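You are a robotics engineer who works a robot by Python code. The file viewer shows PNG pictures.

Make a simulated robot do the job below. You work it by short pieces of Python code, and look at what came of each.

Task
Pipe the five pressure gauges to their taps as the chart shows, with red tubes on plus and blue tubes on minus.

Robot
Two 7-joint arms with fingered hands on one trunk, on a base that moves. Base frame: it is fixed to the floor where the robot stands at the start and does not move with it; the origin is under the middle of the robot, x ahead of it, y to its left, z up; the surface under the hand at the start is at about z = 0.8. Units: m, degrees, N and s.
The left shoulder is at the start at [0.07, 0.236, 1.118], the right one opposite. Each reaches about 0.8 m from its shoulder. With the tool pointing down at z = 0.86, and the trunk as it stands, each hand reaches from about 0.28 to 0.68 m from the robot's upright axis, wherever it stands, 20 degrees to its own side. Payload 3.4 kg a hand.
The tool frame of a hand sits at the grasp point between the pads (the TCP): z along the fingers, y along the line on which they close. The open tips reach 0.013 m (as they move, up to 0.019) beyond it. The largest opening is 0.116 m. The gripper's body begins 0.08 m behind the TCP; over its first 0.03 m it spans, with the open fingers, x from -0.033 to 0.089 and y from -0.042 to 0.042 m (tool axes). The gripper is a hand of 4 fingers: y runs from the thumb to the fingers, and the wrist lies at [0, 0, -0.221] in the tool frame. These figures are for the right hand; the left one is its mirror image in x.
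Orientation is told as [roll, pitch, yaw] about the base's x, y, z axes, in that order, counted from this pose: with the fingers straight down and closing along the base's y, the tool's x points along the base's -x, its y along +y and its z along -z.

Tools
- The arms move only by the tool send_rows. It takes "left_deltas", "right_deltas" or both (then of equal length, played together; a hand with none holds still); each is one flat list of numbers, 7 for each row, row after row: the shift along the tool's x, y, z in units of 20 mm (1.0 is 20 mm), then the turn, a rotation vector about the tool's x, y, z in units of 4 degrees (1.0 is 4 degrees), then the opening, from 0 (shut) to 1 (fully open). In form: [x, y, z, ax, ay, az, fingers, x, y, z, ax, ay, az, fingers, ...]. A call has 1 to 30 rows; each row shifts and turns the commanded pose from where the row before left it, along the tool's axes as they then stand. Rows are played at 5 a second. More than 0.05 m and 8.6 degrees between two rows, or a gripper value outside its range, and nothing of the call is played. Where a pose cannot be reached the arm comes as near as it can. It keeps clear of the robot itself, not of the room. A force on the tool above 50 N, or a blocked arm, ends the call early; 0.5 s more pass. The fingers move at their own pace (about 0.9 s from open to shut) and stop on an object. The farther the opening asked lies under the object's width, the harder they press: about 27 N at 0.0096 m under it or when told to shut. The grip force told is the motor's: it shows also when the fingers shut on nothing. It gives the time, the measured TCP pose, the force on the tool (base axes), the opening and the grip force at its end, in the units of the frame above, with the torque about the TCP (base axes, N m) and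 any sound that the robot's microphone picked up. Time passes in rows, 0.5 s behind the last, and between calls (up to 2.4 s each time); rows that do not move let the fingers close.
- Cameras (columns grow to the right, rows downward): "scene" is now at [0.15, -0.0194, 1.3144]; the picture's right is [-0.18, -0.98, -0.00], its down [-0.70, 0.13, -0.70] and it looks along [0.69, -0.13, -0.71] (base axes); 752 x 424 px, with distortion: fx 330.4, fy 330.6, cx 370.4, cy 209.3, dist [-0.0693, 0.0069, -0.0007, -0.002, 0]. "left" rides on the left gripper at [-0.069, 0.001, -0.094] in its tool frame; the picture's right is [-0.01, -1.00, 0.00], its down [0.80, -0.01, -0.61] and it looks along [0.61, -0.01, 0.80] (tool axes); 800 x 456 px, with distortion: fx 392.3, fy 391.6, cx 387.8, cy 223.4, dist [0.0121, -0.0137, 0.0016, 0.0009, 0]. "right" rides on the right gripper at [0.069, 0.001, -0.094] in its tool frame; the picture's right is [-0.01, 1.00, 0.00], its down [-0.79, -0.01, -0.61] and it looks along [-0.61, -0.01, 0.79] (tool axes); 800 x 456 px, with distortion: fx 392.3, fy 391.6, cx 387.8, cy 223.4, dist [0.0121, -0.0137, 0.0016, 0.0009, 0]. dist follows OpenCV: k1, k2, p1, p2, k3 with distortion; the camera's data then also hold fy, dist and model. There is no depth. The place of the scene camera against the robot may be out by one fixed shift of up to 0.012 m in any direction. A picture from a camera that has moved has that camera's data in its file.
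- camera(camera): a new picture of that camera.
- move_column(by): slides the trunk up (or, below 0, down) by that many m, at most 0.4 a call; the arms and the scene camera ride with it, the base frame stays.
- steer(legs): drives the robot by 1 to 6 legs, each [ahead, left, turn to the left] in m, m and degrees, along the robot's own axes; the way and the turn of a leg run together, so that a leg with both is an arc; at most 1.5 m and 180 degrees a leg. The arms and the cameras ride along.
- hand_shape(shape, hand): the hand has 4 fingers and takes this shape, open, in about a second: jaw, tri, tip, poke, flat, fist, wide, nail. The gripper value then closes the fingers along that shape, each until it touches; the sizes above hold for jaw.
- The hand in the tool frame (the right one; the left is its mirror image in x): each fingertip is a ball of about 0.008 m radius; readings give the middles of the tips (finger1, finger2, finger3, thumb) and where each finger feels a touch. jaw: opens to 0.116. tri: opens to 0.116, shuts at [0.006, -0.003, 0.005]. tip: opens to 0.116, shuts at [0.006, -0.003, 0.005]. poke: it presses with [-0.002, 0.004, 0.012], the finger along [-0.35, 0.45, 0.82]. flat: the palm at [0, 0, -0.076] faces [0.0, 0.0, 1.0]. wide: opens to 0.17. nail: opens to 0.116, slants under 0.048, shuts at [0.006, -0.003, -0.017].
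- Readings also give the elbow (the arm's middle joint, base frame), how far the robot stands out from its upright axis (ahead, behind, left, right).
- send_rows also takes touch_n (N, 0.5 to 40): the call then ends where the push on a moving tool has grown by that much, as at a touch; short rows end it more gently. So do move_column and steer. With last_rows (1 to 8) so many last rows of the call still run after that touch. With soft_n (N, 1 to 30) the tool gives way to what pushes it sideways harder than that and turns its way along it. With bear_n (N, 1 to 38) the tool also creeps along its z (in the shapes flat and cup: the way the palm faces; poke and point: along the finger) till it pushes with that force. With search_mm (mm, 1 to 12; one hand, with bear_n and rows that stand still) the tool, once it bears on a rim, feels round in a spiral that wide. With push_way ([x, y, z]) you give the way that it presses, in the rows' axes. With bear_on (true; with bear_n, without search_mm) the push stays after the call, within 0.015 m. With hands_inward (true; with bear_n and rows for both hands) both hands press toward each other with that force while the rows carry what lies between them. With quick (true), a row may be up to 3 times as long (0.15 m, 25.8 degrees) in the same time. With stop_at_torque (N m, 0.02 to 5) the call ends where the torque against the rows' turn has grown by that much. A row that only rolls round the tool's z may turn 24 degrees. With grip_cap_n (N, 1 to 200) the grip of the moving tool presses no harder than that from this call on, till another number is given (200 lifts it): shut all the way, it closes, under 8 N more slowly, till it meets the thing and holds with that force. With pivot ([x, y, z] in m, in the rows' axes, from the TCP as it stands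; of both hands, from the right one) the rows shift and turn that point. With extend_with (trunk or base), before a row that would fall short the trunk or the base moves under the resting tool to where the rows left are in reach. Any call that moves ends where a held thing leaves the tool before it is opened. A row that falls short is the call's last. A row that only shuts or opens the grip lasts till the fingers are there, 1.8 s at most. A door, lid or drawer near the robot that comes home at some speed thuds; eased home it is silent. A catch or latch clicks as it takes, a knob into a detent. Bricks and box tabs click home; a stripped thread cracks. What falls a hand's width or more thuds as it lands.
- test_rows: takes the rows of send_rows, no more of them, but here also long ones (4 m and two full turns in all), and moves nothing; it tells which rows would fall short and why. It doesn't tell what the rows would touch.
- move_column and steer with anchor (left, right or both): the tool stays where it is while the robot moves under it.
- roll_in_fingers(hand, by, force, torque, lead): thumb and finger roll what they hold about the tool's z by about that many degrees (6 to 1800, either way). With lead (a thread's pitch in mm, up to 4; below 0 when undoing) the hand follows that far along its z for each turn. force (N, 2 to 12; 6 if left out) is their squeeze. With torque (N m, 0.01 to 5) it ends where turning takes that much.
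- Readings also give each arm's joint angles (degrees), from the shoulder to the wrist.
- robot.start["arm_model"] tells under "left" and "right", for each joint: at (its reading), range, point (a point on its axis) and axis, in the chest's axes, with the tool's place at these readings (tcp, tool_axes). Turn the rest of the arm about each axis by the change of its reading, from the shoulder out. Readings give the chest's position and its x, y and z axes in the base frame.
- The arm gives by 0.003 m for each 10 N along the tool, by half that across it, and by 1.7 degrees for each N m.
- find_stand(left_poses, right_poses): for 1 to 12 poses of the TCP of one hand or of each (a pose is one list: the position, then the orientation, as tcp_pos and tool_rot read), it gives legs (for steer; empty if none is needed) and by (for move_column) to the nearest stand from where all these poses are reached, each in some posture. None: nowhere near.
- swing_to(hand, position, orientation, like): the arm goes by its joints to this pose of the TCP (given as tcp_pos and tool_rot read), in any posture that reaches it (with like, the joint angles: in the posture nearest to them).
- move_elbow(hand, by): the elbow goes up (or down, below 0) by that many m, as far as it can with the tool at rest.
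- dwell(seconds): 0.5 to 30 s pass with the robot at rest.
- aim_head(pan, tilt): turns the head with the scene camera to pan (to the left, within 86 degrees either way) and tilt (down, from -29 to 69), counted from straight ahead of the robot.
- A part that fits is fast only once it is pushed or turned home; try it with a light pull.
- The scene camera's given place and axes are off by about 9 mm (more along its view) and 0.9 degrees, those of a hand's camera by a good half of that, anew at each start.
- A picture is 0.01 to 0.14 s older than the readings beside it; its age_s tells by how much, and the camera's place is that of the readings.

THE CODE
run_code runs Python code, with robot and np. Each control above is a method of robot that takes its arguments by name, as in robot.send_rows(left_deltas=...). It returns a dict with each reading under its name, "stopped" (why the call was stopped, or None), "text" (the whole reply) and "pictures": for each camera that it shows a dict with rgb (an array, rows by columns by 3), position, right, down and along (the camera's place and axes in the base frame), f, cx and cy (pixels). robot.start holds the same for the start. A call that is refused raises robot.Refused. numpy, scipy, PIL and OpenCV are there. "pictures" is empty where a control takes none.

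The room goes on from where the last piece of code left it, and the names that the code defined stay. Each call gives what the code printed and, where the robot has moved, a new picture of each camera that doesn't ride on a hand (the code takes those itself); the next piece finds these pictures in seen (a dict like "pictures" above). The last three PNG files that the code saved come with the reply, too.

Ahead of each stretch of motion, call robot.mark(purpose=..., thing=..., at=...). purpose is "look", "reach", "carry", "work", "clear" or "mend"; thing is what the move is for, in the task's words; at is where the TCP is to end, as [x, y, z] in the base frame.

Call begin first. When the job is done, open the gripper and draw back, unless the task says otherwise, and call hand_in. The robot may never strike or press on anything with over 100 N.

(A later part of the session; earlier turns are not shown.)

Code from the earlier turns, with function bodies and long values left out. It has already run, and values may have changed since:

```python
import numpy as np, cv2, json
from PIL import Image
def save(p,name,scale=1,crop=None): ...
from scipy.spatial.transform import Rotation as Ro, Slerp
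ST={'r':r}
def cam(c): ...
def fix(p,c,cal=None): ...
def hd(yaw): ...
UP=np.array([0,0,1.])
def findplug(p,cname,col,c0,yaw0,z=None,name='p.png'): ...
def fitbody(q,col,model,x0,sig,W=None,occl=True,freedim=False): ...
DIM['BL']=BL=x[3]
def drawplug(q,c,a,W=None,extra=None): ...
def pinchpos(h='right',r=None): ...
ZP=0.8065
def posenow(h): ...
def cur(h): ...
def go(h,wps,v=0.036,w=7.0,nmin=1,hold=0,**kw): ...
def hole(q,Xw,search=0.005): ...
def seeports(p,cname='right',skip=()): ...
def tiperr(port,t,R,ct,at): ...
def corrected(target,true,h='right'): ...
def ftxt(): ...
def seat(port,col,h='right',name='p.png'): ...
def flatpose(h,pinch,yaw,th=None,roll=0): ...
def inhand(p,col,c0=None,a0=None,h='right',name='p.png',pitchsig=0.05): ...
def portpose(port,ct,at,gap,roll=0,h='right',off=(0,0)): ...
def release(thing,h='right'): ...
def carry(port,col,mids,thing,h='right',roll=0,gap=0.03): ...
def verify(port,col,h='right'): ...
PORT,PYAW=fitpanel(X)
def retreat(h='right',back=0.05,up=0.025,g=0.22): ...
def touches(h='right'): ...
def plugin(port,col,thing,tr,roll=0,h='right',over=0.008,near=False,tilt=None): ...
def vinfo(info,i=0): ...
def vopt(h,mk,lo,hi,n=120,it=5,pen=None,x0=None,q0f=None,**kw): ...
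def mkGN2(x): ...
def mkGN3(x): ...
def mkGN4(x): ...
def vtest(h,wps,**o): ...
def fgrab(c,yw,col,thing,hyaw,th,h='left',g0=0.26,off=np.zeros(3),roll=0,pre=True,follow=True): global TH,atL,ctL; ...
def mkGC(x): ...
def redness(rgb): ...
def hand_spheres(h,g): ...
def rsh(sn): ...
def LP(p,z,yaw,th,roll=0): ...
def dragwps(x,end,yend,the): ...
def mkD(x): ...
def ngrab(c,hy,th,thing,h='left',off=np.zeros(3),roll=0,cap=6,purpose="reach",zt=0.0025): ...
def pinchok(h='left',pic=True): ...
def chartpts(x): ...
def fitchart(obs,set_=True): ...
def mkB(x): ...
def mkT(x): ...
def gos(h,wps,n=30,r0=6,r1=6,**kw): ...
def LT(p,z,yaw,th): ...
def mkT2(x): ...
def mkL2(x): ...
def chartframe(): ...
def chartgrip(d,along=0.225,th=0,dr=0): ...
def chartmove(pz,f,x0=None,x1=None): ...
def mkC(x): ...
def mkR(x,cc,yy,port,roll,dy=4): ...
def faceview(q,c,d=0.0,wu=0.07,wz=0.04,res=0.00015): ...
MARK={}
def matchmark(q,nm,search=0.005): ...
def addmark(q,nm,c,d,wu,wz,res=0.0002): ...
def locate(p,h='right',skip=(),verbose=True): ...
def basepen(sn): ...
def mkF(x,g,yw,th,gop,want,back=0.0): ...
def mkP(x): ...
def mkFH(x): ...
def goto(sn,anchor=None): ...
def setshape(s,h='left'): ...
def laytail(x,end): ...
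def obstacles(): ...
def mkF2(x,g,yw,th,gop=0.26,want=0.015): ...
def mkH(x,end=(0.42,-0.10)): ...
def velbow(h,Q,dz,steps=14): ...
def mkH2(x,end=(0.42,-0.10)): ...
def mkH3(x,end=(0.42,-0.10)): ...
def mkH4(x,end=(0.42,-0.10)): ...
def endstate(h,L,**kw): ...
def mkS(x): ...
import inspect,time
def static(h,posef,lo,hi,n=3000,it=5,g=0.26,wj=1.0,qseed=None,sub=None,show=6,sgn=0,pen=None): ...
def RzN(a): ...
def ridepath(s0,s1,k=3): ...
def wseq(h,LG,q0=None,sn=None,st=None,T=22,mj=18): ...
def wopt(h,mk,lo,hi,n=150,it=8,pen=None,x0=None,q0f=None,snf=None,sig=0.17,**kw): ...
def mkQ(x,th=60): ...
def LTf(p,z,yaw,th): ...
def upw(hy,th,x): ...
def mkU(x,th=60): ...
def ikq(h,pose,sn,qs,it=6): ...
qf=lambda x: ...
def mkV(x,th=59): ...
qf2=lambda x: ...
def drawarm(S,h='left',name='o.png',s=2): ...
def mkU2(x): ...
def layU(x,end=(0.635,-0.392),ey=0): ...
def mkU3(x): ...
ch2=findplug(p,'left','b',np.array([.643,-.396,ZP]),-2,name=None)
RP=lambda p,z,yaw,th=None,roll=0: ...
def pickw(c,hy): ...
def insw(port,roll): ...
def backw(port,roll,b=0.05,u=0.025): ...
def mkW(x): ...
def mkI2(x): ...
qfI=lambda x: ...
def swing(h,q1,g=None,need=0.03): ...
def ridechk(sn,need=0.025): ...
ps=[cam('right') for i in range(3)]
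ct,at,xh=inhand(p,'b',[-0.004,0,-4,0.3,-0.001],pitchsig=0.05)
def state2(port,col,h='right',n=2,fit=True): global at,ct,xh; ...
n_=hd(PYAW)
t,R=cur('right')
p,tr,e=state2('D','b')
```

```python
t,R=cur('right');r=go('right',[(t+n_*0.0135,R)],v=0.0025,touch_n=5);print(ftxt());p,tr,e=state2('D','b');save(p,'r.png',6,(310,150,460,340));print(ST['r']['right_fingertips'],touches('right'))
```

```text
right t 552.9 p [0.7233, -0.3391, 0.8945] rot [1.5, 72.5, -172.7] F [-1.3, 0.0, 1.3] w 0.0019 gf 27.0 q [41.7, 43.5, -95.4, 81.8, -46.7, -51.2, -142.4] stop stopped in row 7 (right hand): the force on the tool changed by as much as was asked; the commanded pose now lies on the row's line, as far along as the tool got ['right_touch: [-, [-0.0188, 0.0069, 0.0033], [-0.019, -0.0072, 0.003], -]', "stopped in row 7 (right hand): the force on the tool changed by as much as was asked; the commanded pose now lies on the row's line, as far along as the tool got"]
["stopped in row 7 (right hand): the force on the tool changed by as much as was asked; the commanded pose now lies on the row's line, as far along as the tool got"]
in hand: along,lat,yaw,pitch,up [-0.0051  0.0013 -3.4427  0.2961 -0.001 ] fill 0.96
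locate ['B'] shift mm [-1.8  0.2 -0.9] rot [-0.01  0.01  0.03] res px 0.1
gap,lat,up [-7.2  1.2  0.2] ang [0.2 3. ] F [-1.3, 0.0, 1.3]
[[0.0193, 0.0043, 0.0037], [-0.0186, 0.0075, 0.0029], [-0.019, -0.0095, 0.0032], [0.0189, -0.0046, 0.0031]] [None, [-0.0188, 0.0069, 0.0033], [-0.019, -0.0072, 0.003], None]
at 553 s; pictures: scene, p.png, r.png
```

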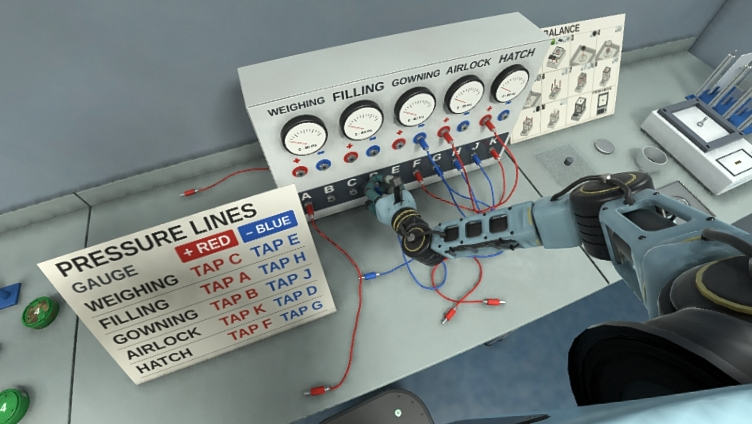

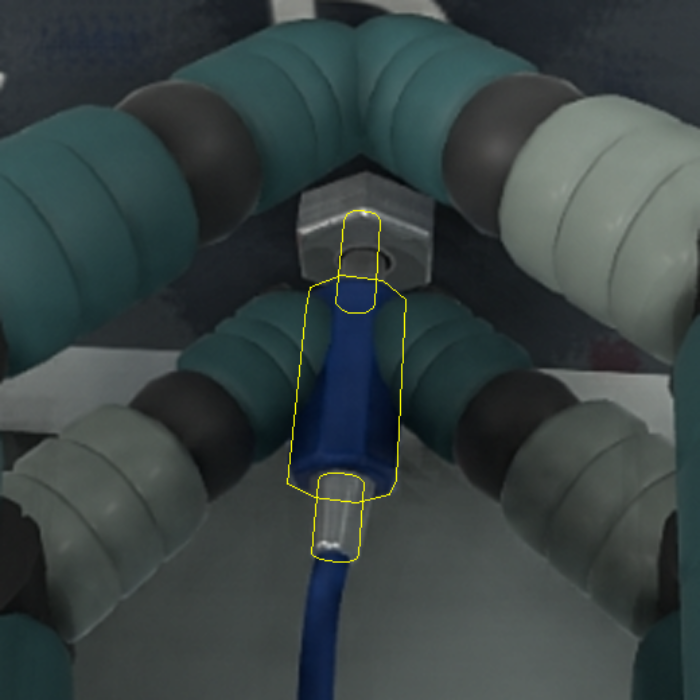

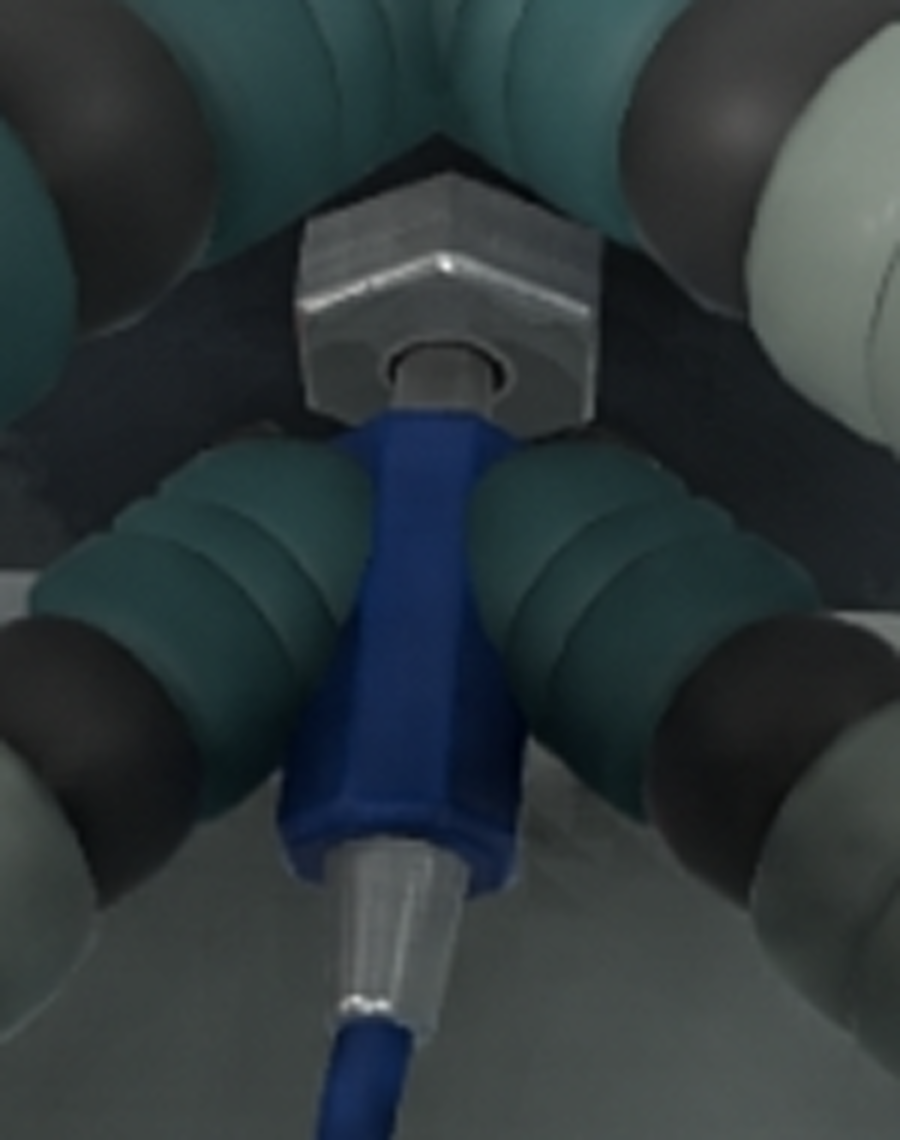

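```python
t,R=cur('right');robot.mark(purpose="mend",thing="blue tube into tap D",at=list(t-n_*0.011))
go('right',[(t,R,0.17)],hold=1);pa=cam('right')
p,g=seat('D','b');print(g)
if g<9:
    go('right',[(t-n_*0.0115,R,0.17)],v=0.006);p,g=seat('D','b')
save(p,'r.png',4,(270,130,500,380));print(ST['r']['right_fingertips'])
```

```text
right t 554.5 p [0.7234, -0.3403, 0.894] rot [1.6, 72.7, -172.5] F [-4.4, 0.9, -0.8] w 0.0205 gf 0.0 q [41.6, 43.5, -95.4, 81.8, -46.8, -51.4, -142.3] stop None ['right_touch: [[0.0233, 0.0189, 0.0138], -, -, -]']
body to nut mm 7.6 fill 0.97 F [-4.4, 0.9, -0.8] T [-0.02, -0.08, -0.02]
7.611934945628231
right t 555.6 p [0.7129, -0.3418, 0.8925] rot [1.5, 72.6, -172.7] F [-0.8, -0.3, 0.7] w 0.0202 gf 0.1 q [40.8, 44.6, -95.6, 83.9, -47.2, -52.7, -142.5] stop None []
body to nut mm 7.7 fill 0.97 F [-0.8, -0.3, 0.7] T [-0.01, 0.02, -0.01]
[[0.0186, 0.0189, 0.0048], [-0.0196, 0.0181, 0.005], [-0.0191, -0.0179, 0.005], [0.0189, -0.0181, 0.004]]
at 556 s; pictures: scene, p.png, r.png
```

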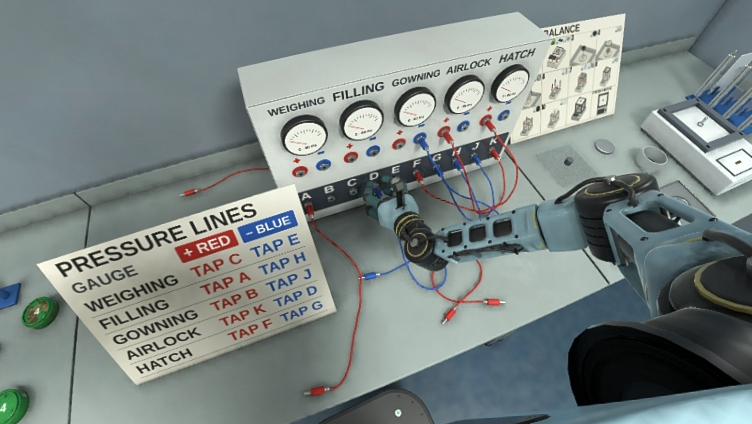

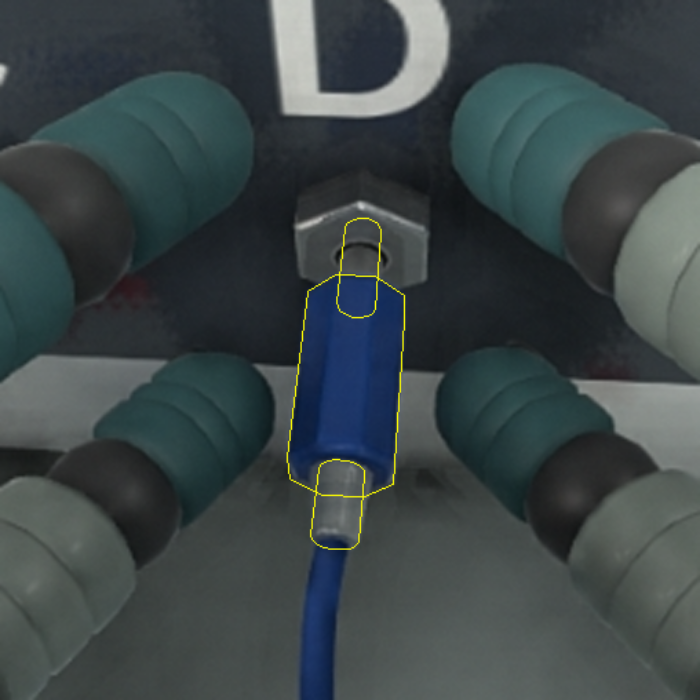

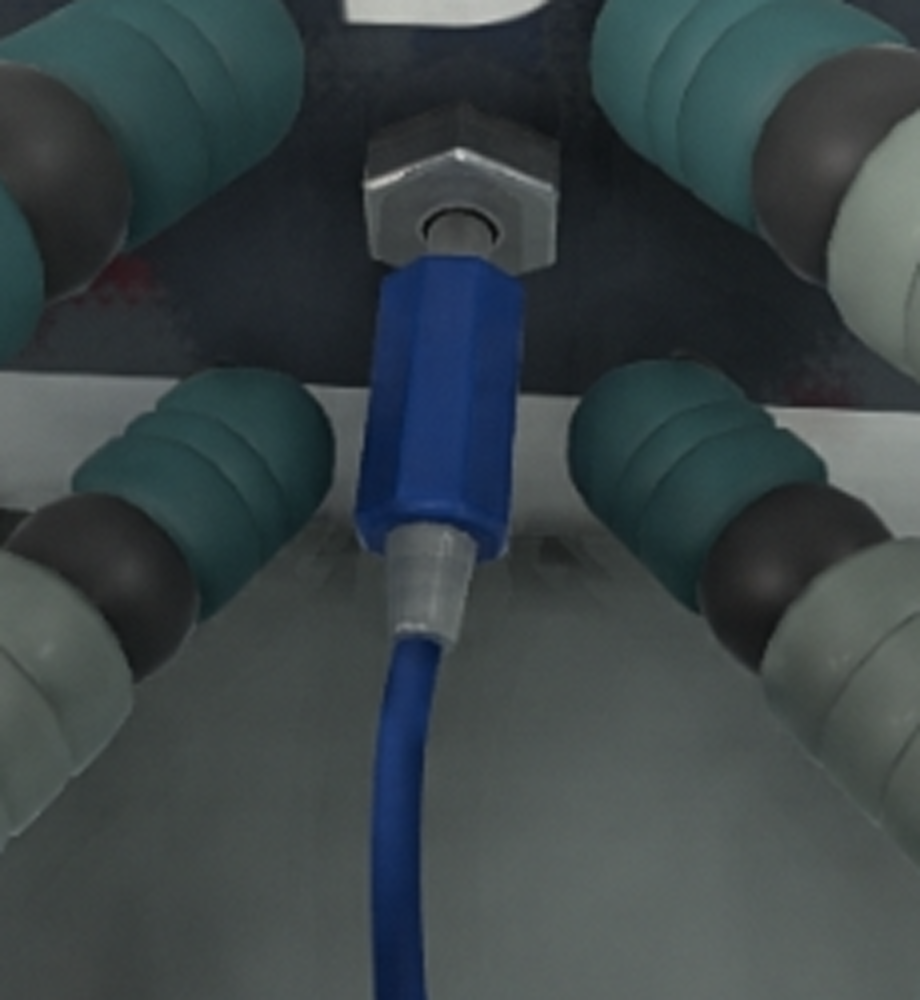

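```python
tr=locate(p,'right',skip=('D',));TH=75
cpl=PORT['D']-n_*(g/1000+BL)-0.0004*UP;tg=flatpose('right',cpl-0.0065*n_,PYAW+1.5);print((tg[0]-tr[0])*1000)
tc=corrected(tg,tr,'right');go('right',[tc+(0.17,),tc+(0.0,)],v=0.004,w=3,nmin=3,hold=2)
p=cam('right');ct,at,xh=inhand(p,'b',[0.006,0,0,0.3,0.0],pitchsig=0.05);print(ST['r']['right_fingertips'],touches('right'))
p,g=seat('D','b',name=None)
if 0.003<xh[0]<0.010 and g<10:
    t,R=cur('right');robot.mark(purpose="work",thing="blue tube into tap D",at=list(t+n_*g/1000))
    r=go('right',[(t+n_*(g/1000+0.008),R)],v=0.003,touch_n=22);print(ftxt());p,g=seat('D','b')
    if any('snap' in l for l in ftxt()) and g<2: ok=verify('D','b')
save(cam('right'),'r.png',1.5)
```

```text
locate ['B'] shift mm [-0.7  0.1 -0.4] rot [-0.01  0.    0.01] res px 0.05
[-3.2169  0.2351  0.4686]
right t 557.1 p [0.7104, -0.3408, 0.8939] rot [0.6, 74.7, -175.7] F [0.7, -1.0, 0.1] w 0.0031 gf 27.0 q [39.4, 43.3, -95.2, 83.1, -48.6, -56.5, -141.4] stop None ['right_touch: [-, [-0.0187, 0.0049, 0.005], [-0.0192, -0.0079, 0.004], -]']
in hand: along,lat,yaw,pitch,up [ 0.0065  0.0013 -2.8954  0.3174  0.    ] fill 0.98
[[0.019, 0.005, 0.0045], [-0.0187, 0.0099, 0.005], [-0.0186, -0.0136, 0.0042], [0.0185, -0.005, 0.0033]] [None, [-0.0187, 0.0049, 0.005], [-0.0192, -0.0079, 0.004], None]
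body to nut mm 7.8 fill 0.98 F [0.7, -1.0, 0.1] T [-0.04, -0.03, -0.03]
right t 558.9 p [0.7181, -0.3411, 0.8954] rot [0.3, 74.2, -176.0] F [-12.5, -1.7, 2.8] w 0.0037 gf 27.3 q [40.2, 42.5, -94.7, 81.4, -47.5, -54.5, -141.6] stop None ['right_touch: [-, [-0.0192, 0.0052, 0.005], [-0.019, -0.0086, 0.0043], -]']
['heard: snap']
body to nut mm 0.7 fill 0.98 F [-12.5, -1.7, 2.8] T [-0.03, 0.23, -0.01]
right t 560.2 p [0.7171, -0.3418, 0.8948] rot [0.6, 74.8, -175.7] F [1.3, -2.6, 2.0] w 0.0037 gf 26.8 q [39.8, 42.7, -94.7, 82.0, -48.3, -55.6, -141.5] stop None ['right_touch: [-, [-0.0189, 0.0043, 0.0044], [-0.0188, -0.008, 0.0038], -]']
[]
body to nut mm 0.2 fill 0.99 F [1.3, -2.6, 2.0] T [0.0, -0.04, -0.04]
right t 560.9 p [0.7168, -0.3418, 0.8949] rot [0.6, 74.8, -175.7] F [5.1, -2.0, 1.7] w 0.0037 gf 27.1 q [39.7, 42.7, -94.7, 82.1, -48.5, -55.8, -141.4] stop None ['right_touch: [-, [-0.0194, 0.005, 0.0059], [-0.0193, -0.0076, 0.0044], -]']
[]
body to nut mm 0.3 fill 0.98 F [5.1, -2.0, 1.7] T [-0.05, -0.07, -0.05]
OK D
at 561 s; pictures: scene, p.png, r.png
```

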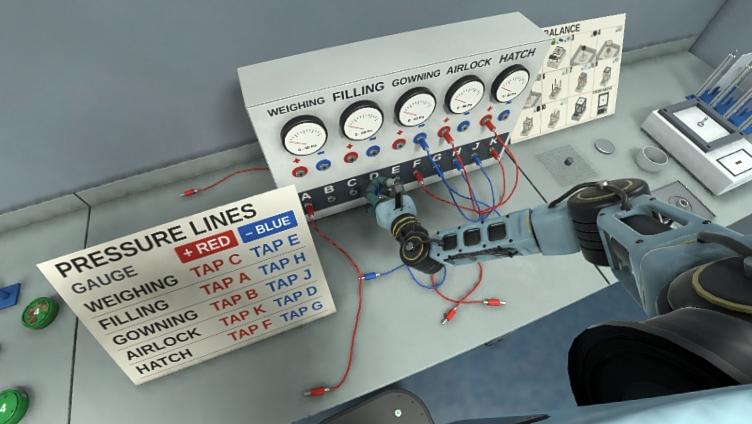

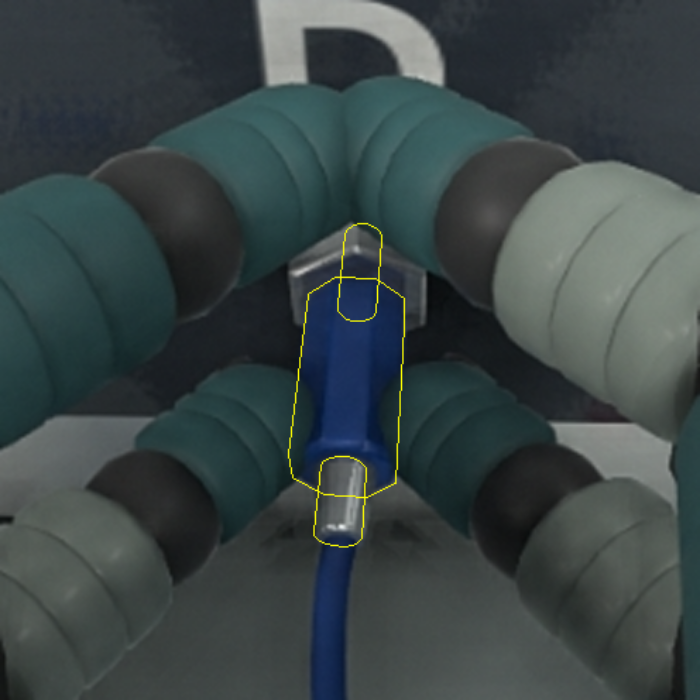

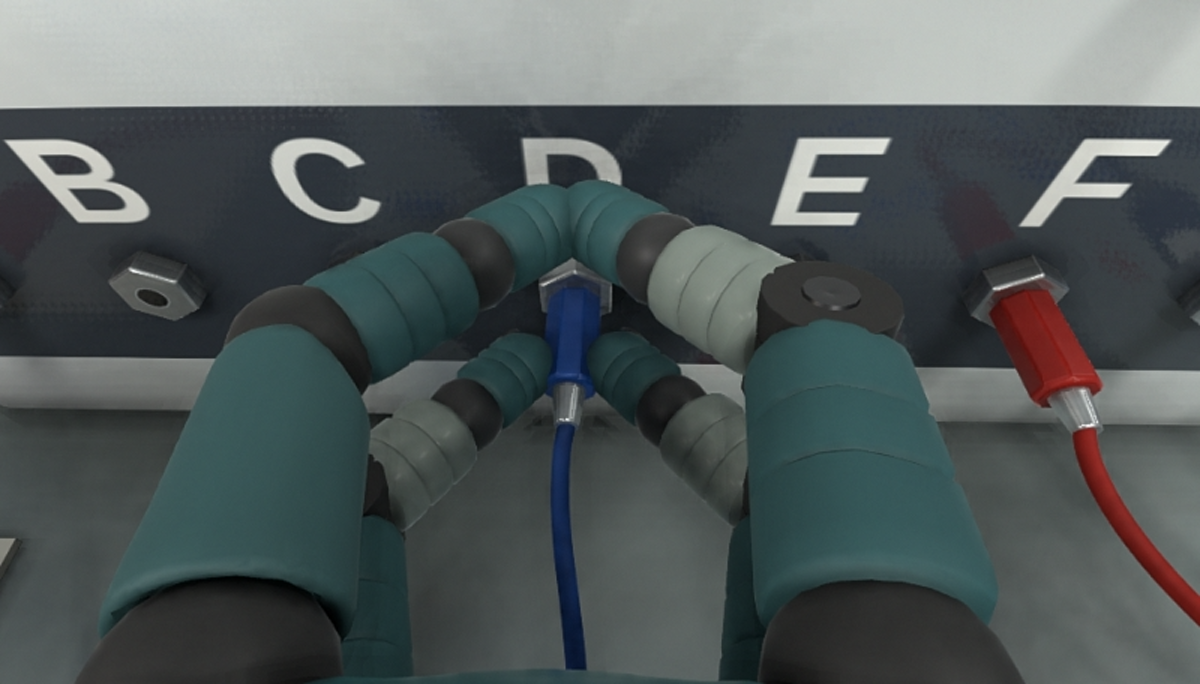

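```python
def plug2(port,col,thing,tr,roll=0,h='right',gap=0.0045):
    n=hd(PYAW);tg=portpose(port,ct,at,gap,roll,h);full=corrected(tg,tr,h)
    go(h,[(tg[0]+0.6*(full[0]-tg[0]),Slerp([0,1],Ro.from_matrix([tg[1],full[1]]))(0.6).as_matrix())],v=0.012);p,tr,e=state2(port,col,h)
    return plug3(port,col,thing,e,h)
def plug3(port,col,thing,e,h='right'):
    n=hd(PYAW)
    for k in range(2):
        if max(abs(e[1]),abs(e[2]))<1.3 or max(abs(e[1]),abs(e[2]))>5 or e[0]<1.5: break
        t,R=cur(h);go(h,[(t-0.8*(e[1]*hd(PYAW+90)+e[2]*UP)/1000+n*max(0,e[0]/1000-0.0035),R)],v=0.004);p,tr,e=state2(port,col,h)
    if not(abs(e[1])<1.7 and abs(e[2])<1.7 and e[0]>0.5): print('NOT LINED UP');return False
    t,R=cur(h);lat=-0.7*(e[1]*hd(PYAW+90)+e[2]*UP)/1000;gap=e[0]/1000;t0=posenow(h)[0]
    robot.mark(purpose="work",thing=thing,at=list(t+n*(gap+0.0133)))
    r=go(h,[(t+lat+n*max(0.0005,gap-0.002),R),(t+lat+n*(gap+0.0055),R)],v=0.0032,touch_n=6)
    p,tr,e=state2(port,col,h)
    if e[0]>-2.5: print('NOT IN THE HOLE');return False
    t,R=cur(h);r=go(h,[(t+n*(0.0133+e[0]/1000+0.008),R)],v=0.0032,touch_n=22)
    snap=any('snap' in l for l in ftxt());print(ftxt());p,g=seat(port,col,h)
    if not snap or g>2: print('NOT SEATED');return False
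    return verify(port,col,h)
release("blue tube in tap D");TH=72
wp=retreat()[:1]+[RP((0.655,-0.36),0.895,3)+(0.25,),RP(ch2[0][:2]-0.012*hd(4)[:2],ZP+0.06,4)+(0.25,)]
if vtest('right',wp,g=0.25,need=0.002):
    robot.mark(purpose="reach",thing="blue tube's other plug",at=list(RP(ch2[0],ZP,4)[0]))
    go('right',wp);p=cam('right');save(p,'r.png',1.5);c,yw=findplug(p,'right','b',ch2[0],ch2[1])
```

```text
right t 563.0 p [0.717, -0.3407, 0.8947] rot [1.0, 74.8, -175.4] F [-0.9, 0.0, 0.0] w 0.0248 gf 0.0 q [39.8, 42.7, -94.7, 82.1, -48.4, -55.7, -141.6] stop None []
  marg 25 err 0.0000 spd 10 len 3 [34, 56, -98, 95, -54, -59, -137] {'panel': 0.035}
5 ['every row is in reach']
right t 565.1 p [0.6314, -0.3991, 0.8846] rot [0.4, 71.7, -176.1] F [0.4, 0.7, 0.4] w 0.0282 gf 0.1 q [33.1, 56.6, -97.4, 95.8, -54.1, -60.0, -137.5] stop None []
plug [ 0.6403 -0.3999  0.8065] 13.4 fill 0.92
at 565 s; pictures: scene, r.png, p.png
```

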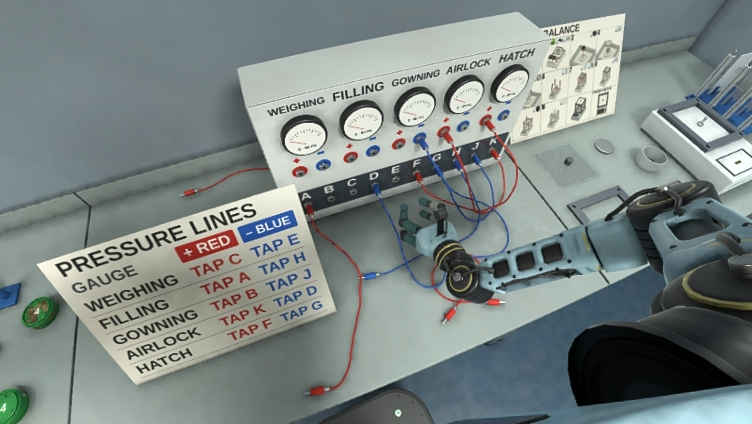

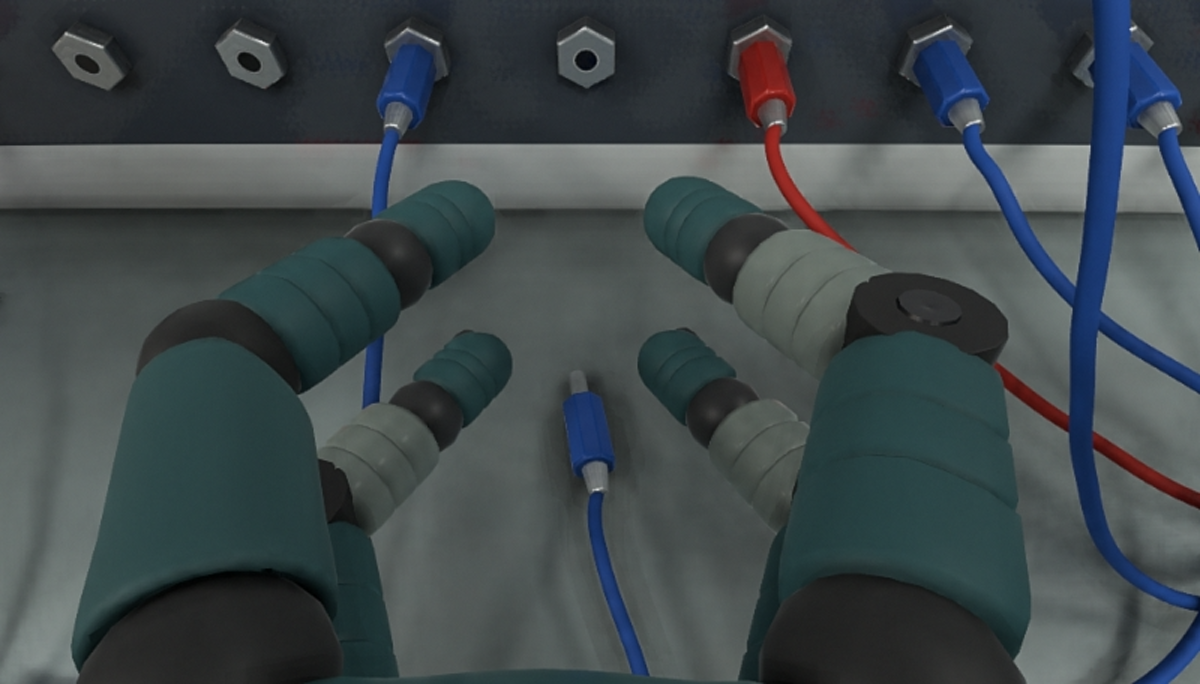

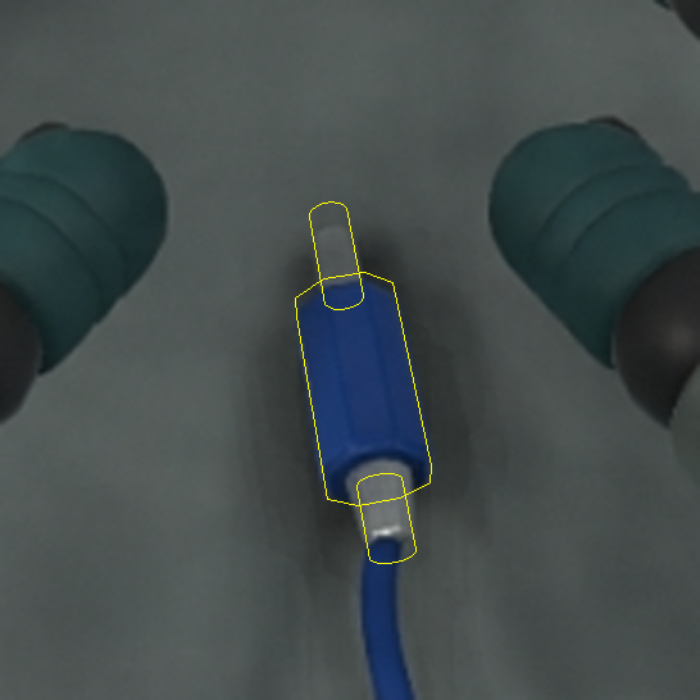

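```python
def fitpitch(p,col,c,yw,h='right',name='p.png'):
    q=fix(p,h)
    def model(x):
        pt=np.radians(x[3]);a=hd(x[2])*np.cos(pt)+UP*np.sin(pt);return np.array([x[0],x[1],ZP+BL*abs(np.sin(pt))]),a
    x,sc=fitbody(q,col,model,[c[0],c[1],yw,-3],[0.01,0.01,20,15]);print('x,y,yaw,pitch',x.round(4),sc)
    if name: Image.fromarray(drawplug(q,*model(x))).save(name)
    return x
x=fitpitch(p,'b',c,yw,name=None)
g=c-0.0065*hd(yw);r=go('right',[RP(g[:2]-0.004*hd(8)[:2],ZP+0.027,8)+(0.25,),RP(g,ZP+0.007,8)+(0.25,)],v=0.02)
p=cam('right');x=fitpitch(p,'b',c,yw);save(p,'r.png',1.5)
```

```text
x,y,yaw,pitch [  0.6385  -0.4001  12.6309 -11.7343] 0.97
right t 566.3 p [0.6338, -0.402, 0.8337] rot [0.3, 71.8, -171.9] F [0.2, 0.1, 1.1] w 0.0282 gf 0.1 q [30.8, 49.6, -99.0, 80.1, -63.6, -56.0, -126.1] stop None []
x,y,yaw,pitch [  0.6368  -0.3999  12.2377 -13.4918] 0.96
at 566 s; pictures: scene, p.png, r.png
```

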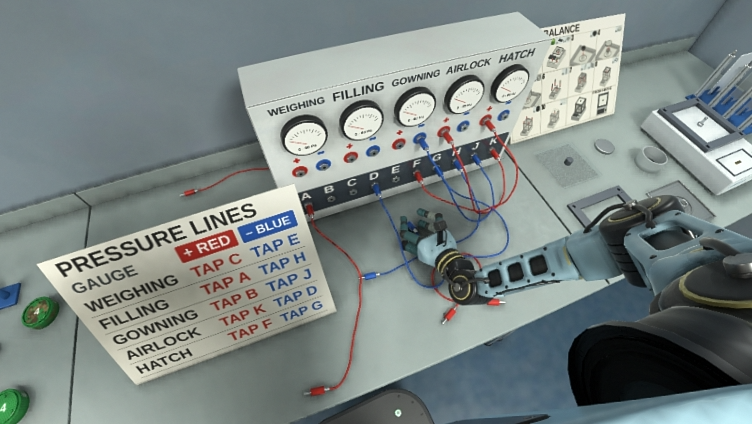

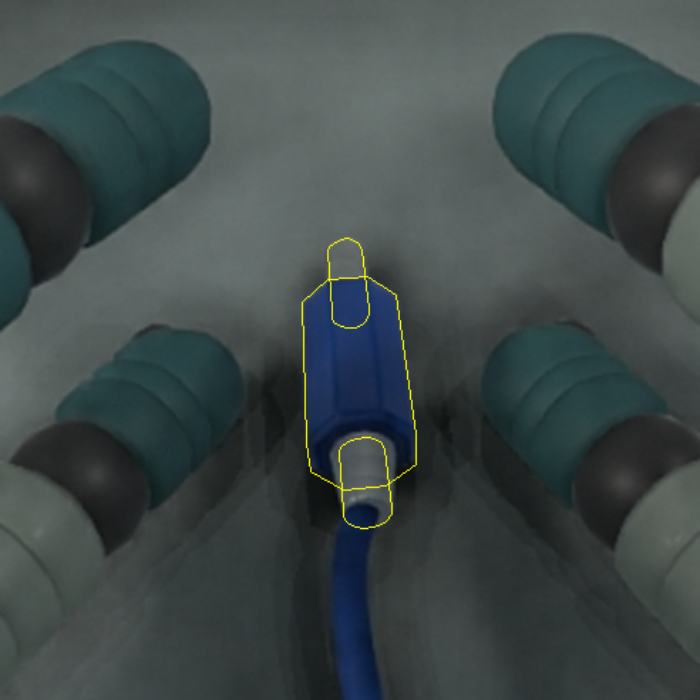

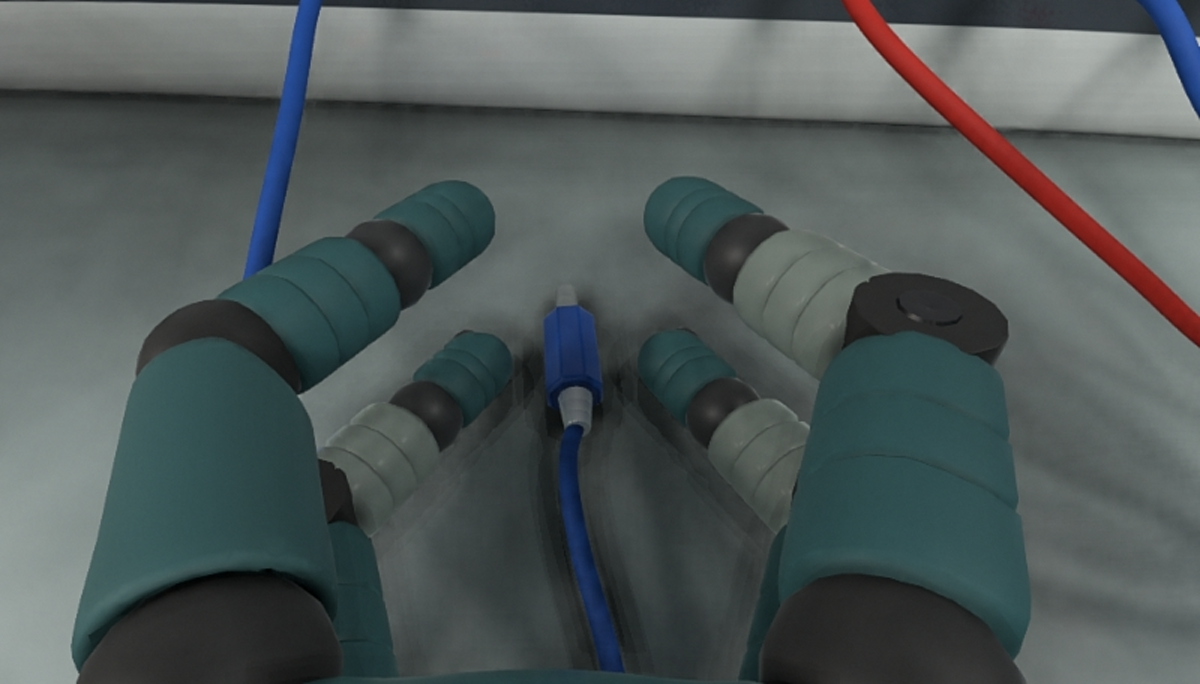

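```python
print('pinch now',pinchpos('right'))
c=np.array([x[0],x[1],ZP]);yw=x[2];g=c-0.006*hd(yw);tr=posenow('right')
robot.mark(purpose="reach",thing="blue tube's other plug",at=list(RP(g,ZP+0.001,10)[0]))
a=corrected(RP(g,ZP+0.0048,10),tr,'right')
go('right',[a+(0.22,),a+(0.0,)],v=0.003,nmin=3,hold=4,grip_cap_n=5);pinchok('right',False);print(pinchpos('right'))
p=cam('right');x=fitpitch(p,'b',c,yw);save(p,'r.png',1.5)
```

```text
pinch now [ 0.6326 -0.4022  0.8141]
right t 568.3 p [0.6336, -0.4026, 0.83] rot [0.5, 71.7, -169.6] F [0.1, -0.4, 0.1] w 0.0024 gf 5.6 q [31.1, 49.8, -99.8, 79.0, -66.1, -54.6, -124.0] stop None ['right_touch: [-, [-0.019, 0.0068, 0.0038], [-0.0195, -0.0066, 0.0038], -]']
pinch width 0.0253 contact offset mm [ 0.  -0.1 -0.5]
[ 0.6324 -0.4029  0.8104]
x,y,yaw,pitch [  0.6382  -0.4     11.0633 -14.5126] 0.95
at 568 s; pictures: scene, p.png, r.png
```

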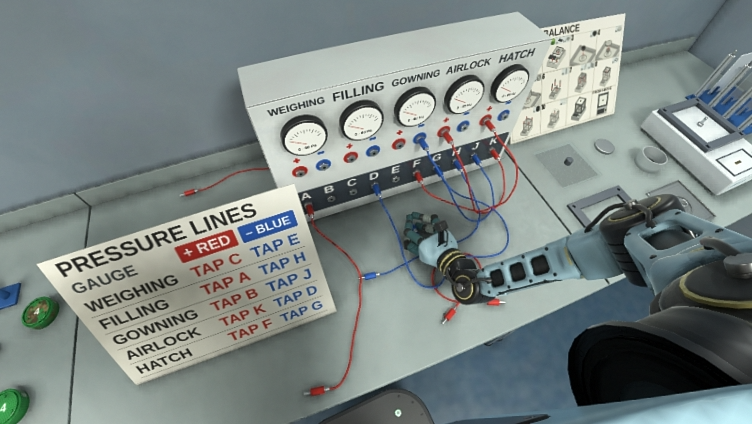

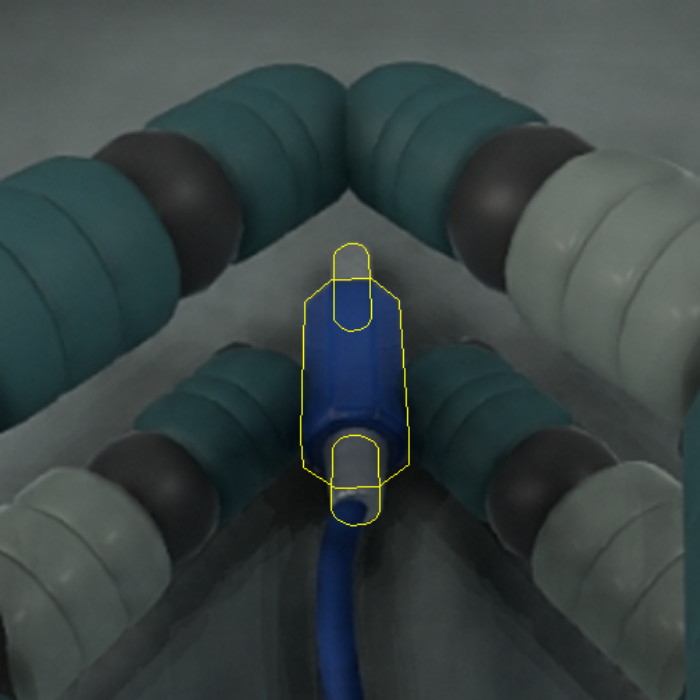

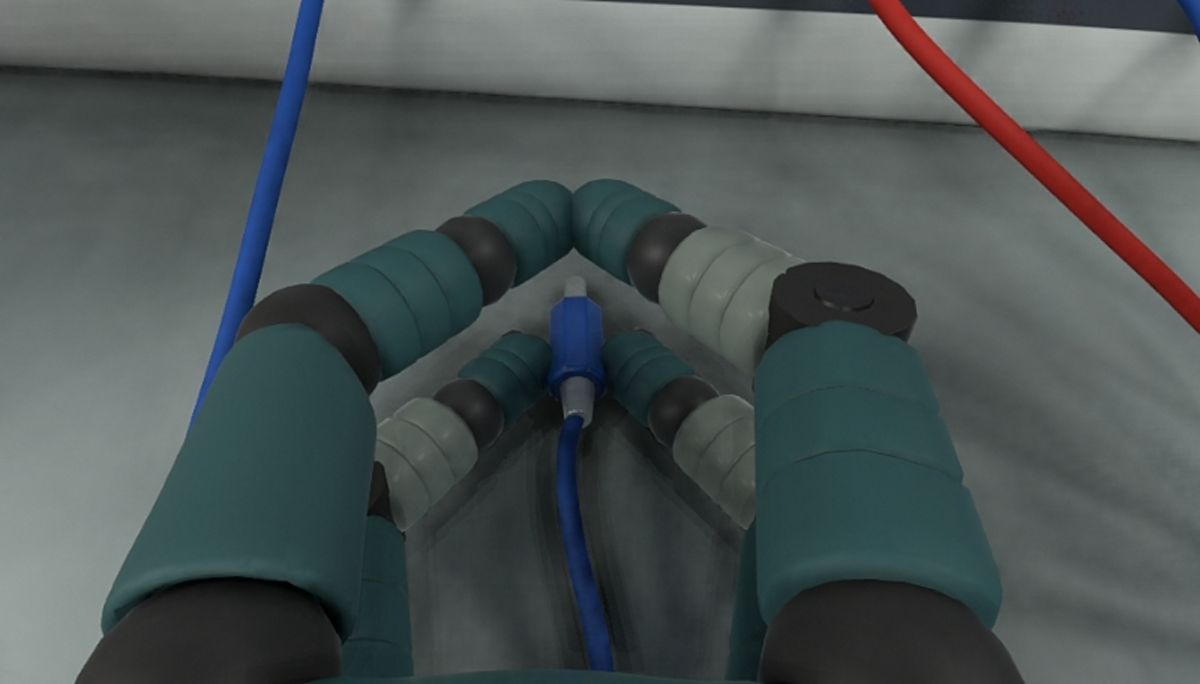

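```python
t,R=cur('right');r=go('right',[(t-0.006*UP,R)],v=0.002,touch_n=4.5);pinchok('right',False);print(pinchpos('right'),ST['r']['right_fingertips'])
p=cam('right');x=fitpitch(p,'b',c,yw);save(p,'r.png',1.5)
```

```text
right t 569.6 p [0.6349, -0.4017, 0.8271] rot [0.7, 71.8, -169.6] F [1.0, 0.6, 3.7] w 0.002 gf 4.5 q [30.9, 48.9, -99.8, 77.4, -66.7, -54.6, -123.2] stop None ['right_touch: [-, [-0.0198, 0.0084, 0.0052], [-0.02, -0.007, 0.0058], -]']
pinch width 0.0253 contact offset mm [-0.7  0.4  1.2]
[ 0.6337 -0.402   0.8075] [[0.0188, 0.0066, 0.0043], [-0.0192, 0.0129, 0.0038], [-0.0193, -0.0124, 0.0047], [0.0196, -0.0051, 0.0034]]
x,y,yaw,pitch [ 0.6387 -0.3991 11.3553 -2.1779] 0.97
at 570 s; pictures: scene, p.png, r.png
```

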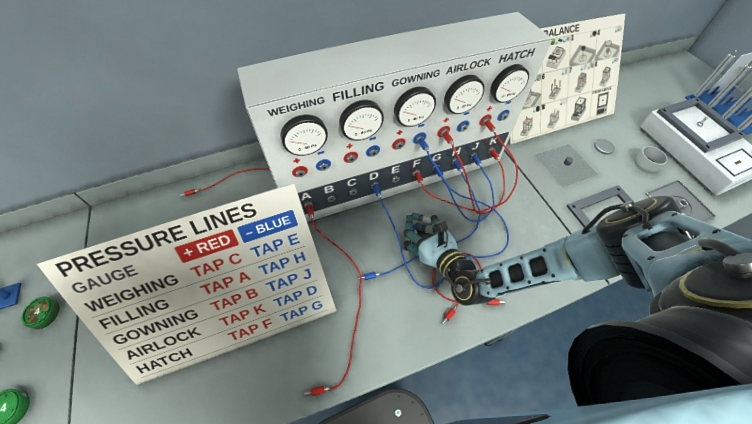

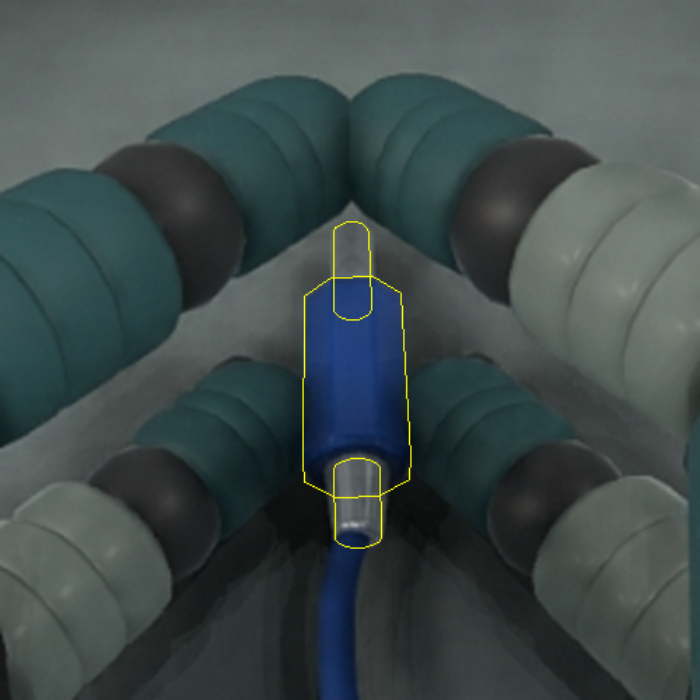

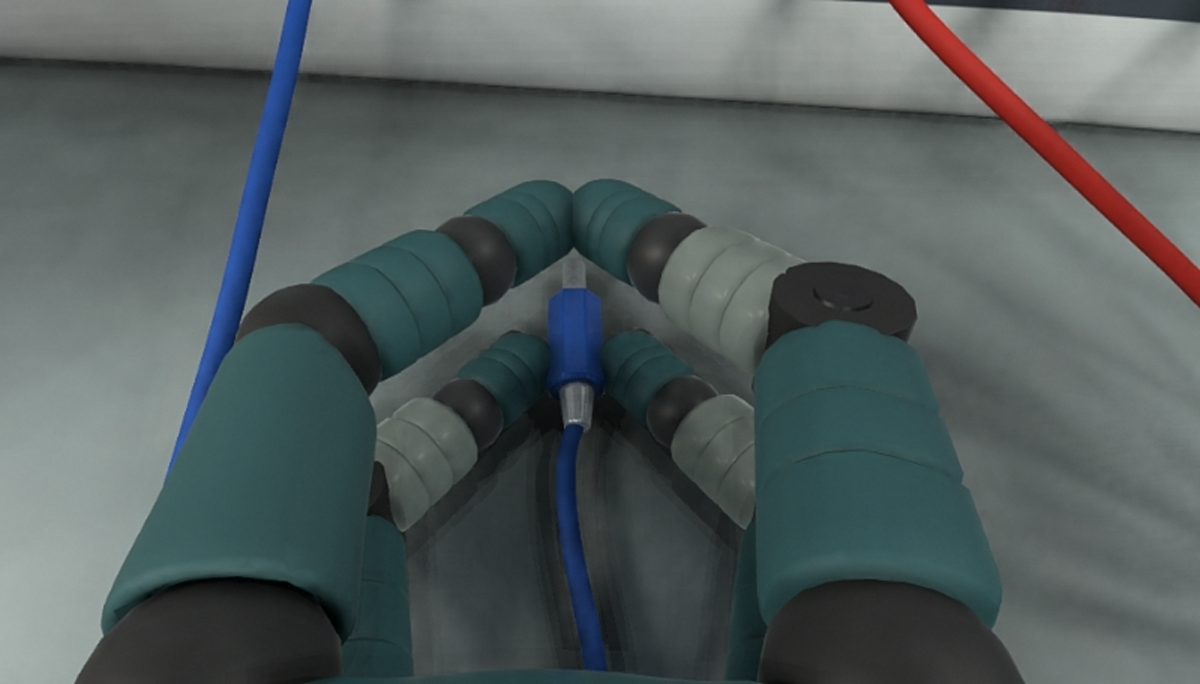

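```python
t,R=cur('right');go('right',[(t+0.0008*UP,R,0.0)],nmin=1,hold=2,grip_cap_n=200);okp=pinchok('right',False)
p=cam('right');ct,at,xh=inhand(p,'b',[0.006,0,0,-0.5,-0.0005])
if okp and 0.003<xh[0]<0.010:
    mids=[RP((0.615,-0.402),0.86,9),RP((0.583,-0.42),0.97,9,70),RP((0.612,-0.52),1.025,5,72)]
    sc,info=wseq('right',[[('rows',mids+[portpose('U7',ct,at,0.028),portpose('U7',ct,at,-0.0133)],{'g':0.05})]]);vinfo(info)
    tr=carry('U7','b',mids,"blue tube to AIRLOCK minus",gap=0.026)
```

```text
right t 570.2 p [0.6353, -0.4018, 0.8271] rot [0.6, 71.7, -169.7] F [-0.5, -0.2, 1.6] w 0.0022 gf 27.0 q [30.9, 49.0, -99.8, 77.6, -66.6, -54.5, -123.2] stop None ['right_touch: [-, [-0.019, 0.007, 0.0039], [-0.0178, -0.0058, 0.0045], -]']
pinch width 0.0222 contact offset mm [0.4 0.6 0.2]
in hand: along,lat,yaw,pitch,up [ 0.0061 -0.0004  1.5    -0.5078 -0.0005] fill 0.96
  marg 16 err 0.0000 spd 12 len 11 [46, 79, -89, 96, -51, -32, -130] {'panel': 0.005, 'gauges': 0.004, 'table': 0.034}
[(16, 'j4', 0.0, 11, [46, 79, -89, 96, -51, -32, -130])]
clear {'gauges': (0.029, 12, 7), 'table': (-0.002, 0, 14), 'plugU6': (0.034, 12, 21)} ikerr 0.0001 q [  43.   85.  -91.  104.  -54.  -37. -128.]
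12 ['every row is in reach']
right t 573.2 p [0.6873, -0.5603, 1.0133] rot [0.3, 72.3, -179.2] F [0.3, 0.1, -0.3] w 0.0022 gf 27.1 q [41.8, 85.7, -88.7, 104.9, -53.2, -37.2, -129.3] stop None ['right_touch: [-, [-0.0198, 0.0066, 0.0035], [-0.0191, -0.0054, 0.004], -]']
in hand: along,lat,yaw,pitch,up [ 0.0058 -0.0006  0.8513 -0.5225 -0.0005] fill 0.95
locate ['U4', 'U9'] shift mm [-0.1 -0.3  0.6] rot [ 0.14  0.   -0.14] res px 0.3
gap,lat,up [27.3 -0.8  3.9] ang [-0.9 -0.2] F [0.3, 0.1, -0.3] T [-0.01, -0.01, -0.01]
at 573 s; pictures: scene, p.png, r.png
```

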